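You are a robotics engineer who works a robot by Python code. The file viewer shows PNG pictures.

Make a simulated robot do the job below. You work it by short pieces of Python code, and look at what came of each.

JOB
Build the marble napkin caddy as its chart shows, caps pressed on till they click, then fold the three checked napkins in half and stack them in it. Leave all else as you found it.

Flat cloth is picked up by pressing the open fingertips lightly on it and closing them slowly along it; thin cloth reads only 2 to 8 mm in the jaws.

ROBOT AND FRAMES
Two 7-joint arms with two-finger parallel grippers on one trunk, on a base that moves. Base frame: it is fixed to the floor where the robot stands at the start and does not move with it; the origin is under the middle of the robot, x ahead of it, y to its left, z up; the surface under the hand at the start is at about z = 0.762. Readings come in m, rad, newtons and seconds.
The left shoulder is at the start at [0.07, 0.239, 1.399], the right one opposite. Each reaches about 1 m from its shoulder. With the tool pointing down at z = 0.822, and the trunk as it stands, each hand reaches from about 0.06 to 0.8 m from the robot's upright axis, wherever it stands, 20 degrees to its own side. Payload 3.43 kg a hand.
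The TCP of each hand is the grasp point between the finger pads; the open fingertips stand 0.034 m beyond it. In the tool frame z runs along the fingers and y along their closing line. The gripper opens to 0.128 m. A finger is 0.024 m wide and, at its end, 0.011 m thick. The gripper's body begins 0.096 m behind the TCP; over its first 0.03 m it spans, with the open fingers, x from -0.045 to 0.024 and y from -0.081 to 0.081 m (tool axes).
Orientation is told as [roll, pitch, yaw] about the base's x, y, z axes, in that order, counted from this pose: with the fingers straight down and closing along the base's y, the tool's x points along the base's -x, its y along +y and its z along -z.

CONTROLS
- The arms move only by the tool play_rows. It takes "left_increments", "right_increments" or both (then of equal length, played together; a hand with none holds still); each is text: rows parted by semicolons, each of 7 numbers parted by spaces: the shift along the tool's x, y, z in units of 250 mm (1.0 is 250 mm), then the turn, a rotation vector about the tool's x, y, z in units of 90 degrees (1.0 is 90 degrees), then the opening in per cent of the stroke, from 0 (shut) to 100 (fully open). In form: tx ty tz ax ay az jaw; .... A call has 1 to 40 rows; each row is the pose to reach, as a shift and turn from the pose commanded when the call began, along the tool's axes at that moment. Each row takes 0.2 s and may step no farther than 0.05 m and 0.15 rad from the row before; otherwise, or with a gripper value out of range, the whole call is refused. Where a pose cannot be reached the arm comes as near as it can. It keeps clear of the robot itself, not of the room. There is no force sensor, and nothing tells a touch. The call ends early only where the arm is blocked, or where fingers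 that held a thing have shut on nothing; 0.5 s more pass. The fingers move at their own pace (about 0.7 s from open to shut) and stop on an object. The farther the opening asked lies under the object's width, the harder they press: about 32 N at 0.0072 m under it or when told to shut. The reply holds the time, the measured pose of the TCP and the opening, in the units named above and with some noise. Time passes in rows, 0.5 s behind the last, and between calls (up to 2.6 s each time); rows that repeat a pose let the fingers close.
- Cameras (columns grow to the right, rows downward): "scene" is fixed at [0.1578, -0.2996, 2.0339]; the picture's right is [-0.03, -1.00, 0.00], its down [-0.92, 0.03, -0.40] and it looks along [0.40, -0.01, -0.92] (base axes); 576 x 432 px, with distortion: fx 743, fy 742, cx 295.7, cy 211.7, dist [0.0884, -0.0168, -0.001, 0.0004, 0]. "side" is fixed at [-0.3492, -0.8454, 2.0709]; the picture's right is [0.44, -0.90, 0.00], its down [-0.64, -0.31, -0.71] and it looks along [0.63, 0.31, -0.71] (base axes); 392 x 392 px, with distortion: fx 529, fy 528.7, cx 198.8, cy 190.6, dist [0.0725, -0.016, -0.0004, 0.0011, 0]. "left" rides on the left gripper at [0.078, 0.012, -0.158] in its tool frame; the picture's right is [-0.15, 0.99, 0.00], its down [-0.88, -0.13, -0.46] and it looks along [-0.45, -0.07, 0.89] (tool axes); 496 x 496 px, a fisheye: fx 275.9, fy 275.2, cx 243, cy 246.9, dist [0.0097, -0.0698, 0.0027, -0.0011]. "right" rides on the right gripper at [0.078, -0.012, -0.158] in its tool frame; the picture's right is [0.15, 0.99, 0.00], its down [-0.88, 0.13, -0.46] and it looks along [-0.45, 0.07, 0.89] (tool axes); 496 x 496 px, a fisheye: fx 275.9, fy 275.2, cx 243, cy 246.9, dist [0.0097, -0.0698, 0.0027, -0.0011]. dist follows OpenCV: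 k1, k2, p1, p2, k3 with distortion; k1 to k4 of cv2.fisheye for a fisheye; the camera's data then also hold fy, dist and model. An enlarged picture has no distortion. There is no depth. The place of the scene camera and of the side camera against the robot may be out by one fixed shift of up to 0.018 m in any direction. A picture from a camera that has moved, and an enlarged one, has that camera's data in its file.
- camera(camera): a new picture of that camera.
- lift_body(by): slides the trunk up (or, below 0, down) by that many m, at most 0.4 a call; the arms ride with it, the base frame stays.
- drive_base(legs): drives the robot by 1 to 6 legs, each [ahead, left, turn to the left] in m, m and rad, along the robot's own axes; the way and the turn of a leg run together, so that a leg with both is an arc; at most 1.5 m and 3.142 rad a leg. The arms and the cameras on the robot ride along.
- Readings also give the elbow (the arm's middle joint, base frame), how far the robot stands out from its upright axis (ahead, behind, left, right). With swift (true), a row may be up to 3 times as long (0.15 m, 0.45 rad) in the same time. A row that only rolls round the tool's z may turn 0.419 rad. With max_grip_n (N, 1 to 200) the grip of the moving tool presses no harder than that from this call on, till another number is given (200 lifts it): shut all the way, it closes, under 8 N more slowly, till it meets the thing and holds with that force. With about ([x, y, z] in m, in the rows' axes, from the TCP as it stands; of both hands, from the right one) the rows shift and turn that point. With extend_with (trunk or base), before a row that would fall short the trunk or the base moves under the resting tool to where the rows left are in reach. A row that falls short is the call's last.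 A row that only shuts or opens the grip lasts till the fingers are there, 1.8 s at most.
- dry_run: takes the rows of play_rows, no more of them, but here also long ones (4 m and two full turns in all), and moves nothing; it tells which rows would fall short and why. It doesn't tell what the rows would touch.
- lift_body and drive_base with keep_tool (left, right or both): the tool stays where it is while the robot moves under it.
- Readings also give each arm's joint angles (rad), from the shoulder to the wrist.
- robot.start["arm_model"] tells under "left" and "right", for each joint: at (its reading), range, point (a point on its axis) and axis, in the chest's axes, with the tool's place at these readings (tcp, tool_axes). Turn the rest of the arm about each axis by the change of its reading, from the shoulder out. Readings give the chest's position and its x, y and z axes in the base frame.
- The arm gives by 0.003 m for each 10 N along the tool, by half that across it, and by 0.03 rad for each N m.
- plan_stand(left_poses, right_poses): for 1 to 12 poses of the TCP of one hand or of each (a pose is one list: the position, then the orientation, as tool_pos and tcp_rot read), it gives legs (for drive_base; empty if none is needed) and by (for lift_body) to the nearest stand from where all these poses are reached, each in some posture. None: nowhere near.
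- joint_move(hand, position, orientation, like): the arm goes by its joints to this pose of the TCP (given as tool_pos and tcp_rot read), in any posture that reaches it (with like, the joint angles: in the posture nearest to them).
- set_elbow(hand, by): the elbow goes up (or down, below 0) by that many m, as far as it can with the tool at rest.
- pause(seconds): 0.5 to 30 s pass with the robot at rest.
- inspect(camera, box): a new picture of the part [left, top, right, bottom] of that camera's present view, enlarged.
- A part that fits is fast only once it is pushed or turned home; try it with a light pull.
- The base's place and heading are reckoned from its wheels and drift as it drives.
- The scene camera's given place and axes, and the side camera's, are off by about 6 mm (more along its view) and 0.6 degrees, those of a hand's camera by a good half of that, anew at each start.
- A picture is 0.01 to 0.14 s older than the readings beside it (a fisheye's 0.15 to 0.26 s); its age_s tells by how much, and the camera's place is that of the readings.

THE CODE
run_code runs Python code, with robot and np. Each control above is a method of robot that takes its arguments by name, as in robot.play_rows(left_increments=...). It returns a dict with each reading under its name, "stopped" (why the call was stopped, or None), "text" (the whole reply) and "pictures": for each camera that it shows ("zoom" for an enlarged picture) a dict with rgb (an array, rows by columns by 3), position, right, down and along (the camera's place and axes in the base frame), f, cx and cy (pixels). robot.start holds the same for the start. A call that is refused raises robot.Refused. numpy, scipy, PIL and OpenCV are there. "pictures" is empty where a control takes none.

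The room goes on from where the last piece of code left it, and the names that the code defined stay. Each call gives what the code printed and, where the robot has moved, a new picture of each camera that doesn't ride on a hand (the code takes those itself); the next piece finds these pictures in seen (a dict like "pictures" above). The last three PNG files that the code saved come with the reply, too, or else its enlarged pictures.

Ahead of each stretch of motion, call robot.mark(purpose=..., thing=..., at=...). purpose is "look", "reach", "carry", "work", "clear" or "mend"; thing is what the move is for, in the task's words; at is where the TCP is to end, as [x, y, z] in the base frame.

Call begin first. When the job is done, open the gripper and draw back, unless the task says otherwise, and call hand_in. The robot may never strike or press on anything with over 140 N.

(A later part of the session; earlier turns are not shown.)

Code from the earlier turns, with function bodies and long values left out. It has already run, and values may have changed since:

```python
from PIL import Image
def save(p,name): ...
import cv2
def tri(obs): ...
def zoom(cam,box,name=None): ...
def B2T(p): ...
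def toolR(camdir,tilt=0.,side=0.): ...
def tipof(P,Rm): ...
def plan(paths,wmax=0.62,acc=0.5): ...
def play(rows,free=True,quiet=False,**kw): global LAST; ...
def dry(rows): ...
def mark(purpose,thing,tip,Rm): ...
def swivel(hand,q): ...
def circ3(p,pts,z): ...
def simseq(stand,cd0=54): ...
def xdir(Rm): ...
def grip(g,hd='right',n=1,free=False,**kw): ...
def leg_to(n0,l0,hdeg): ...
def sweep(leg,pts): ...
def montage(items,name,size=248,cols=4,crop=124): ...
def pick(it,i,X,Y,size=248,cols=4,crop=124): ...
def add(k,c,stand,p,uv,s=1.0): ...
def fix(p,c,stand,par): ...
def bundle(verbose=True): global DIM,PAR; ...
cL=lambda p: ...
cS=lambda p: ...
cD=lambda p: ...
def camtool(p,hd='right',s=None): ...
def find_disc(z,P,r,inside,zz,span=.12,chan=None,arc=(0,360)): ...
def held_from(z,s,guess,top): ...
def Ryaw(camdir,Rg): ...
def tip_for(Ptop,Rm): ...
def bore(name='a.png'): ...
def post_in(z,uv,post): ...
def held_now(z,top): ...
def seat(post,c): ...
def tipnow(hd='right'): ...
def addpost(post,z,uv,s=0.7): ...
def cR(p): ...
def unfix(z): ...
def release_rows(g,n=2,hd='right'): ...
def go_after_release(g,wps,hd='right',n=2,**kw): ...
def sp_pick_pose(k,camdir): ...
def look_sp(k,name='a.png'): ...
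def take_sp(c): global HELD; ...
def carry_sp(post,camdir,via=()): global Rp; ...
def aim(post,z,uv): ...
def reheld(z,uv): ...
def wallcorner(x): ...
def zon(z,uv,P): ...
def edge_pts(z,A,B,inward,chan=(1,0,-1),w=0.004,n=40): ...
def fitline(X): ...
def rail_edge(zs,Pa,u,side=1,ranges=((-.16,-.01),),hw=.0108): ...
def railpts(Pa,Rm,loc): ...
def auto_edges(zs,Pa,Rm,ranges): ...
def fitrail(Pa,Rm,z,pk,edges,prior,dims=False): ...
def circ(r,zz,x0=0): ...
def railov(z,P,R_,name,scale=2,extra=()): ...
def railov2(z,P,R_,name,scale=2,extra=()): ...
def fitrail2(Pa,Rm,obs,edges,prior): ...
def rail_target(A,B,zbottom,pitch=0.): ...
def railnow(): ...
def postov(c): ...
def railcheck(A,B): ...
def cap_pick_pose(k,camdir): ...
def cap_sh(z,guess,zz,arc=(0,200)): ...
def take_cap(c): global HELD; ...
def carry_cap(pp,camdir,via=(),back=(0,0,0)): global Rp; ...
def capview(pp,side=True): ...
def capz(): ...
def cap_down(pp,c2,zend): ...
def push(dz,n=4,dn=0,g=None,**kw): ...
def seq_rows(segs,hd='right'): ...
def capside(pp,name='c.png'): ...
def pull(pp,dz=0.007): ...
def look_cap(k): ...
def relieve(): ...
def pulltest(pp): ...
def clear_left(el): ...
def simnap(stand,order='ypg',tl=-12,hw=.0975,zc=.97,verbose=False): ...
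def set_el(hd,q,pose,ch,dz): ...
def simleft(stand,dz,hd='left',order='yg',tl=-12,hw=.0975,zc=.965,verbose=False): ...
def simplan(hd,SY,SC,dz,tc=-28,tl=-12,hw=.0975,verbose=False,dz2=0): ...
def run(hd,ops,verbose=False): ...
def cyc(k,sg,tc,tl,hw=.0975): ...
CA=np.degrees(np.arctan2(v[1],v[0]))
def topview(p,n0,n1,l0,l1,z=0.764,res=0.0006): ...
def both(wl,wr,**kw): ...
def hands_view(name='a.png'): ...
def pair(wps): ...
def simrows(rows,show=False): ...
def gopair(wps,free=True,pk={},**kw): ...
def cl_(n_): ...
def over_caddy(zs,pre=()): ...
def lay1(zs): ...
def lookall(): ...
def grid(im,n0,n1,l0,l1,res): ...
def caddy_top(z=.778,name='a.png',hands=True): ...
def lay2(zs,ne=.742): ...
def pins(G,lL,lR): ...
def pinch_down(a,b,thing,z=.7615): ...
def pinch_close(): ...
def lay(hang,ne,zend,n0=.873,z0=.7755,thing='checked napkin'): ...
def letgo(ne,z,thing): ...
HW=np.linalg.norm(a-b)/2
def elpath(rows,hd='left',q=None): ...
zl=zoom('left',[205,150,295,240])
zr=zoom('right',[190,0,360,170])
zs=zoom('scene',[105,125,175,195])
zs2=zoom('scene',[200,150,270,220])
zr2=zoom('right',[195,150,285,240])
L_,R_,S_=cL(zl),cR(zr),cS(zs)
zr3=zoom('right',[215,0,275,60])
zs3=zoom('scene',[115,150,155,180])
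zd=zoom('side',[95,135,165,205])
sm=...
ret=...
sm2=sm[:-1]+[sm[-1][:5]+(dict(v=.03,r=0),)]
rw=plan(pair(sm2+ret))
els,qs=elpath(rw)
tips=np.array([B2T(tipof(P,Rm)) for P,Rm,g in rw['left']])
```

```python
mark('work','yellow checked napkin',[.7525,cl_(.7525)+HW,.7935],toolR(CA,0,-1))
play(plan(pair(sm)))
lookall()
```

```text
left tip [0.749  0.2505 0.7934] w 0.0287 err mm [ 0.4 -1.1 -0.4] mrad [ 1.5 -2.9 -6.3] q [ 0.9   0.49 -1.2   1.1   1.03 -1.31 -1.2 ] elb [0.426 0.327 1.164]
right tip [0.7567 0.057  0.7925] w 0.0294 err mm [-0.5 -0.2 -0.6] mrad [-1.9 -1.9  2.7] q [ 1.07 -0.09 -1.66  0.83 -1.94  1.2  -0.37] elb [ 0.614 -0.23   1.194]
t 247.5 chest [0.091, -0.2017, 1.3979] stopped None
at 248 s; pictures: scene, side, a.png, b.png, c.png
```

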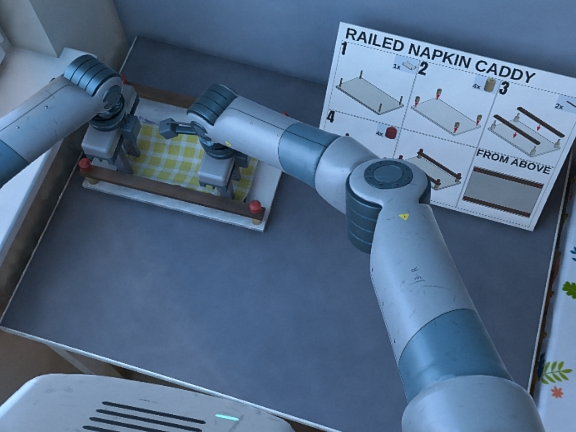

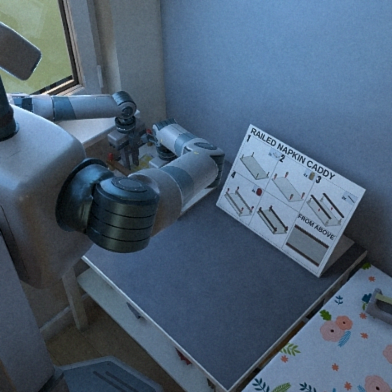

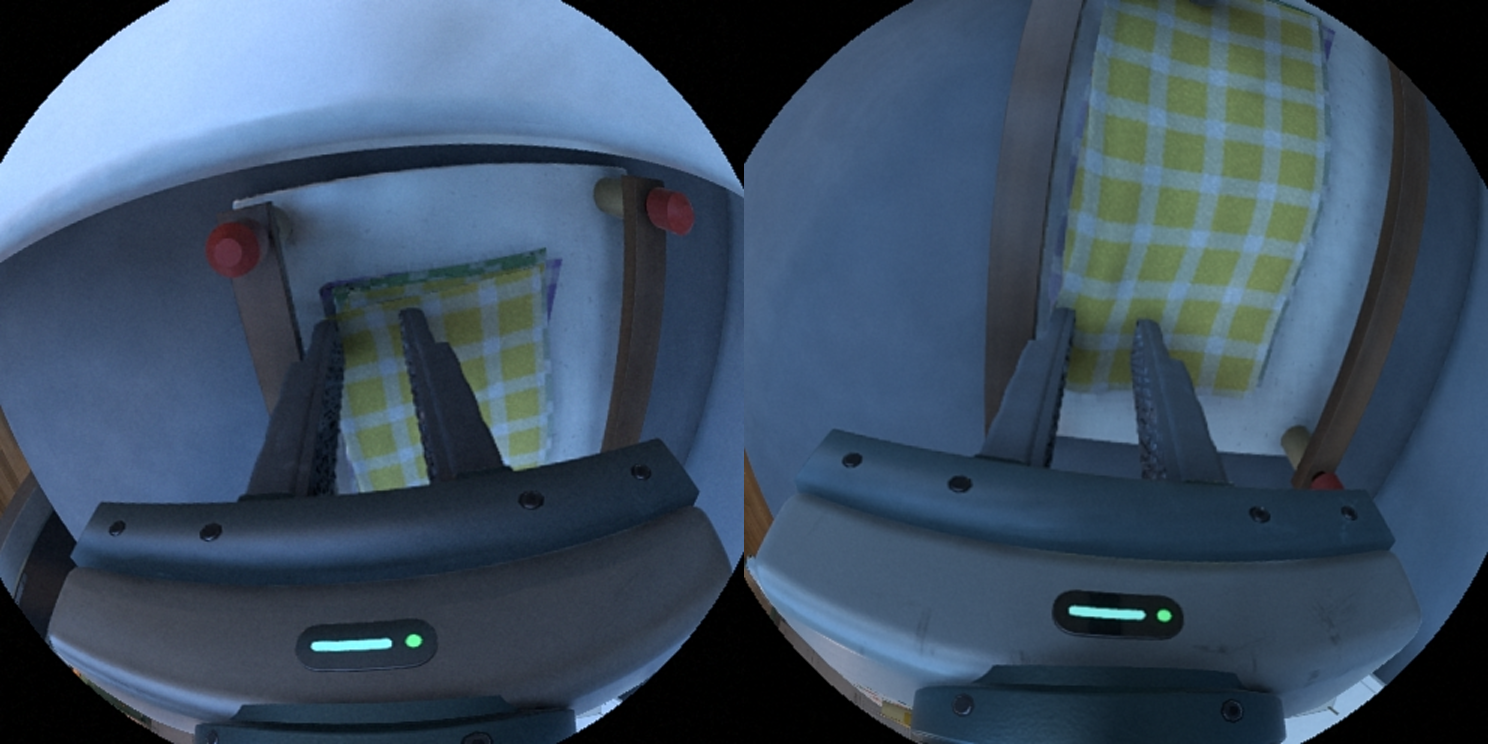

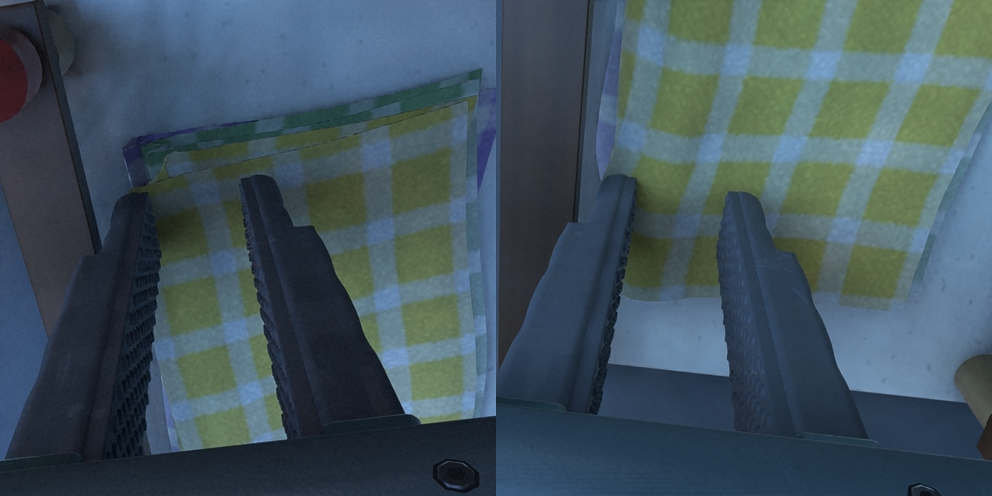

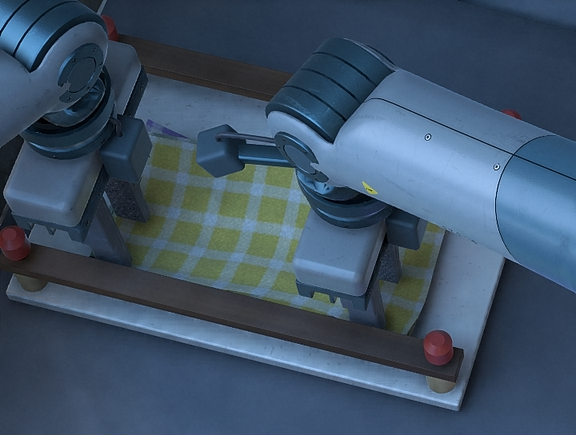

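```python
ret=[(.756,cl_(.756),.88,CA,-2,dict(v=.1,r=.02)),(.70,.05,.915,CA,-4,dict(v=.2,r=.05,g=.06)),(.565,-.125,.93,90,-8,dict(v=.22,g=.11))]
mark('clear','napkin caddy',[.565,-.125+HW,.93],toolR(90,0,-8))
gopair(ret)
zoom('scene',[75,65,305,238],'a.png')
hands_view('b.png')
zoom('side',[95,115,225,235],'c.png')
```

```text
sim left err 0.0001 clear 0.037 end [ 0.81  0.39 -1.32  2.15  0.79 -1.83 -0.26] [0.42 0.29 1.12] j6max 1.83
 sim right err 0.0 clear 0.556 end [ 1.14  0.66 -1.78  2.37 -2.28  1.55  0.43] [ 0.64 -0.54  1.24] j6max 1.55
15 rows: every row is in reach
left tip [ 0.5637 -0.0268  0.9307] w 0.1109 err mm [-0.7  0.   0.4] mrad [ 3.5  3.8 -3.9] q [ 0.84  0.4  -1.35  2.15  0.8  -1.8  -0.25] elb [0.427 0.289 1.133]
right tip [ 0.5646 -0.2225  0.9301] w 0.1106 err mm [-0.9 -0.8 -0.4] mrad [ 1.  -2.3  1.1] q [ 1.11  0.66 -1.76  2.37 -2.29  1.57  0.42] elb [ 0.632 -0.542  1.236]
t 252.1 chest [0.0891, -0.2039, 1.3992] stopped None
at 252 s; pictures: scene, side, a.png, b.png, c.png
```

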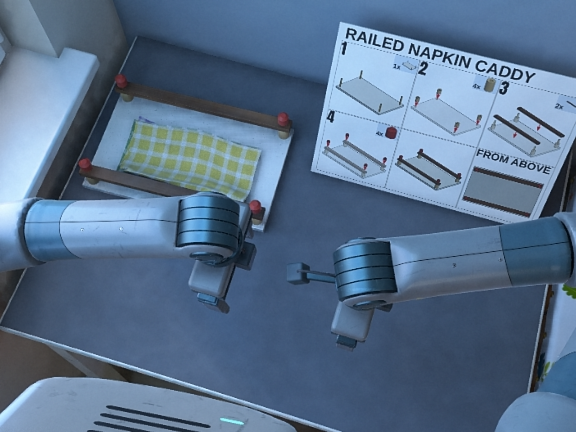

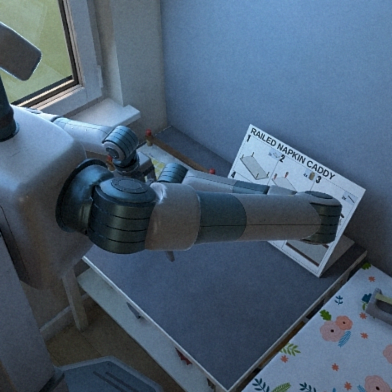

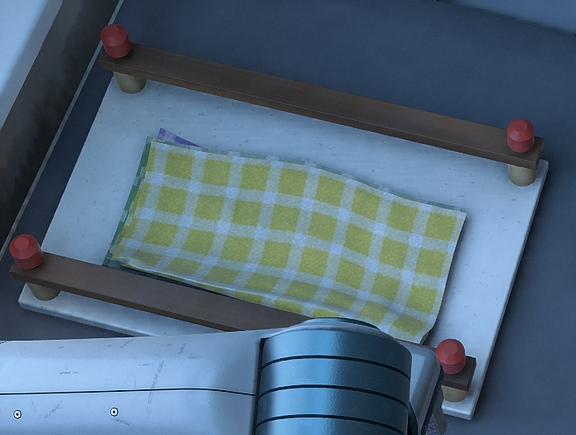

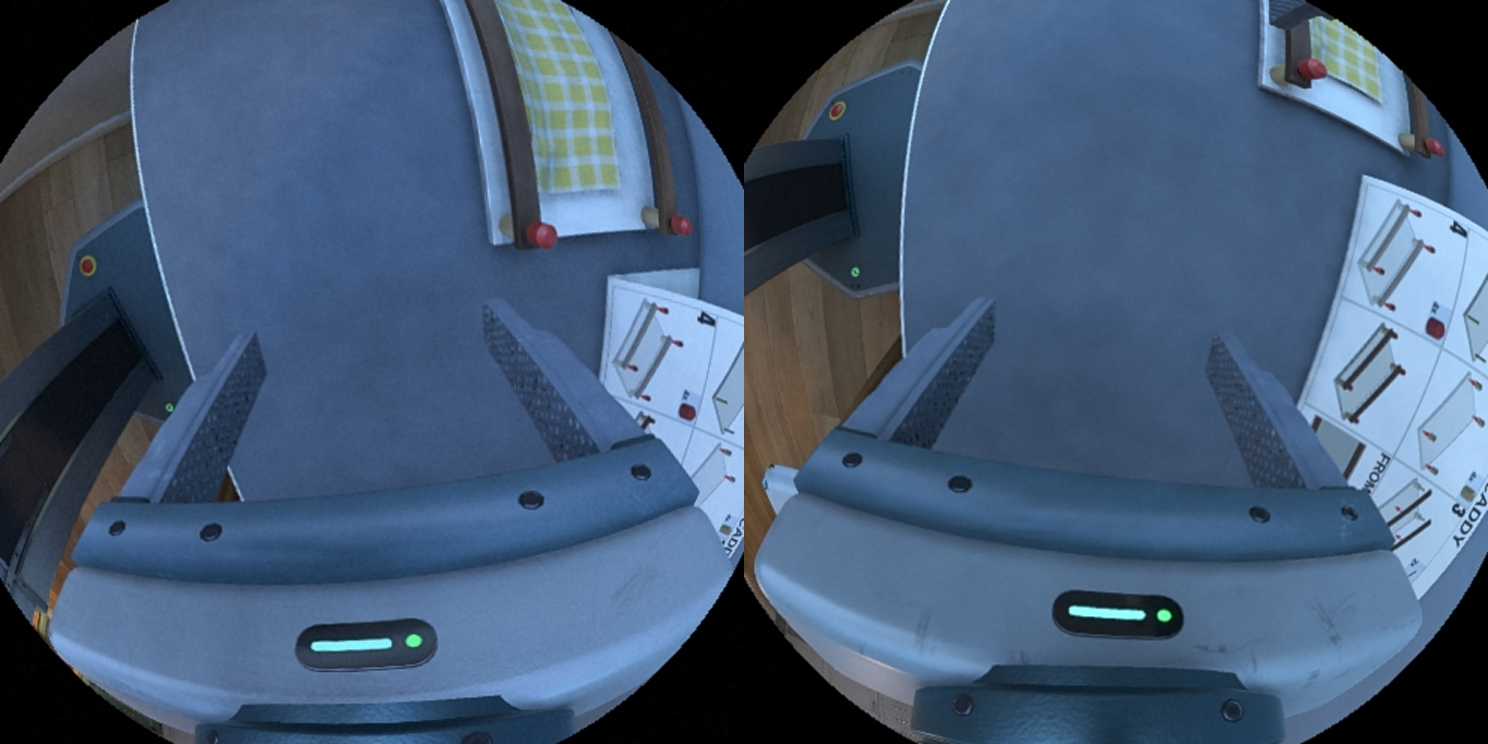

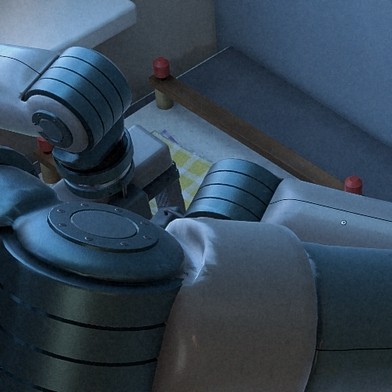

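```python
p0=robot.start['pictures'];s1=robot.camera(camera='scene')['pictures']['scene'];d1=robot.camera(camera='side')['pictures']['side']
top=np.hstack([p0['scene']['rgb'],s1['rgb']]);bot=np.hstack([cv2.resize(p['rgb'],(576,576)) for p in(p0['side'],d1)])
Image.fromarray(np.vstack([top,bot])).save('a.png')
zl=zoom('left',[290,0,470,180]);zs=zoom('scene',[105,110,195,195]);zc=zoom('scene',[305,15,576,235])
Image.fromarray(np.hstack([cv2.resize(z_['rgb'],(int(z_['rgb'].shape[1]*600/z_['rgb'].shape[0]),600),interpolation=cv2.INTER_CUBIC) for z_ in(zl,zs,zc)])).save('b.png')
caddy_top(.786,'c.png',hands=False)
```

```text
at 252 s; pictures: a.png, c.png
```

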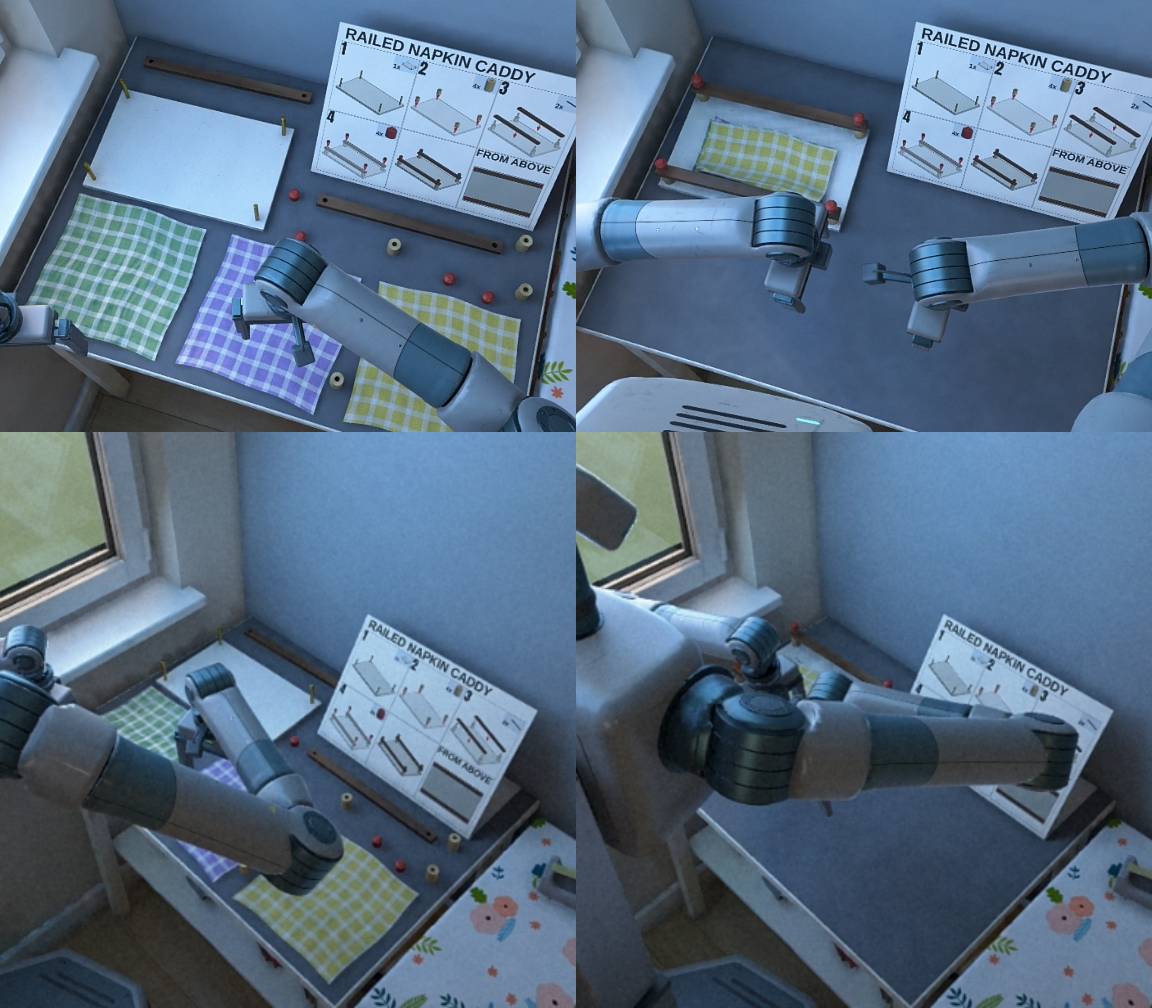

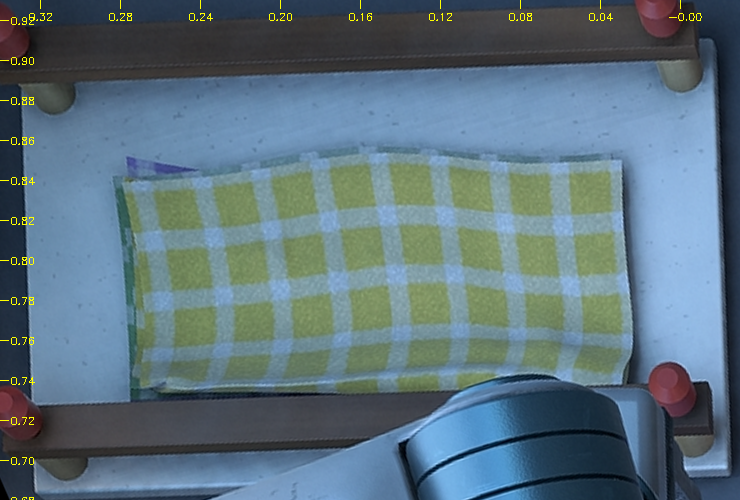

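```python
save(zl,'a.png');save(zs,'b.png');save(zoom('right',[330,0,480,120]),'c.png')
```

```text
at 252 s; pictures: a.png, b.png, c.png
```

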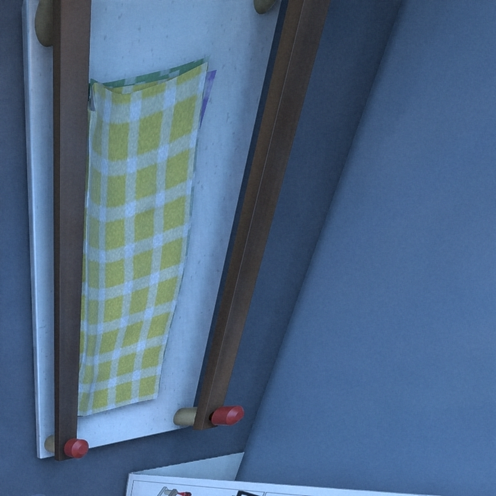

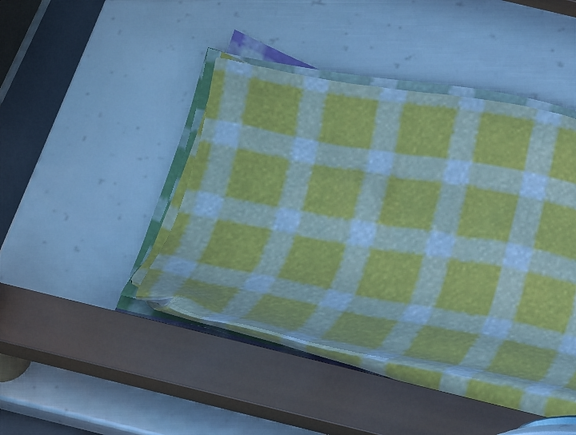

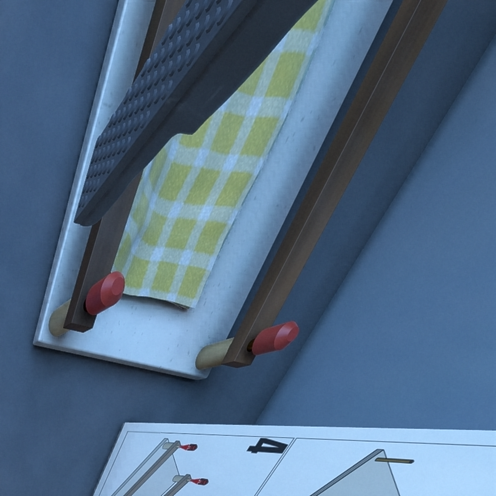

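Request:
hand_in()

```text
Handed in.
```

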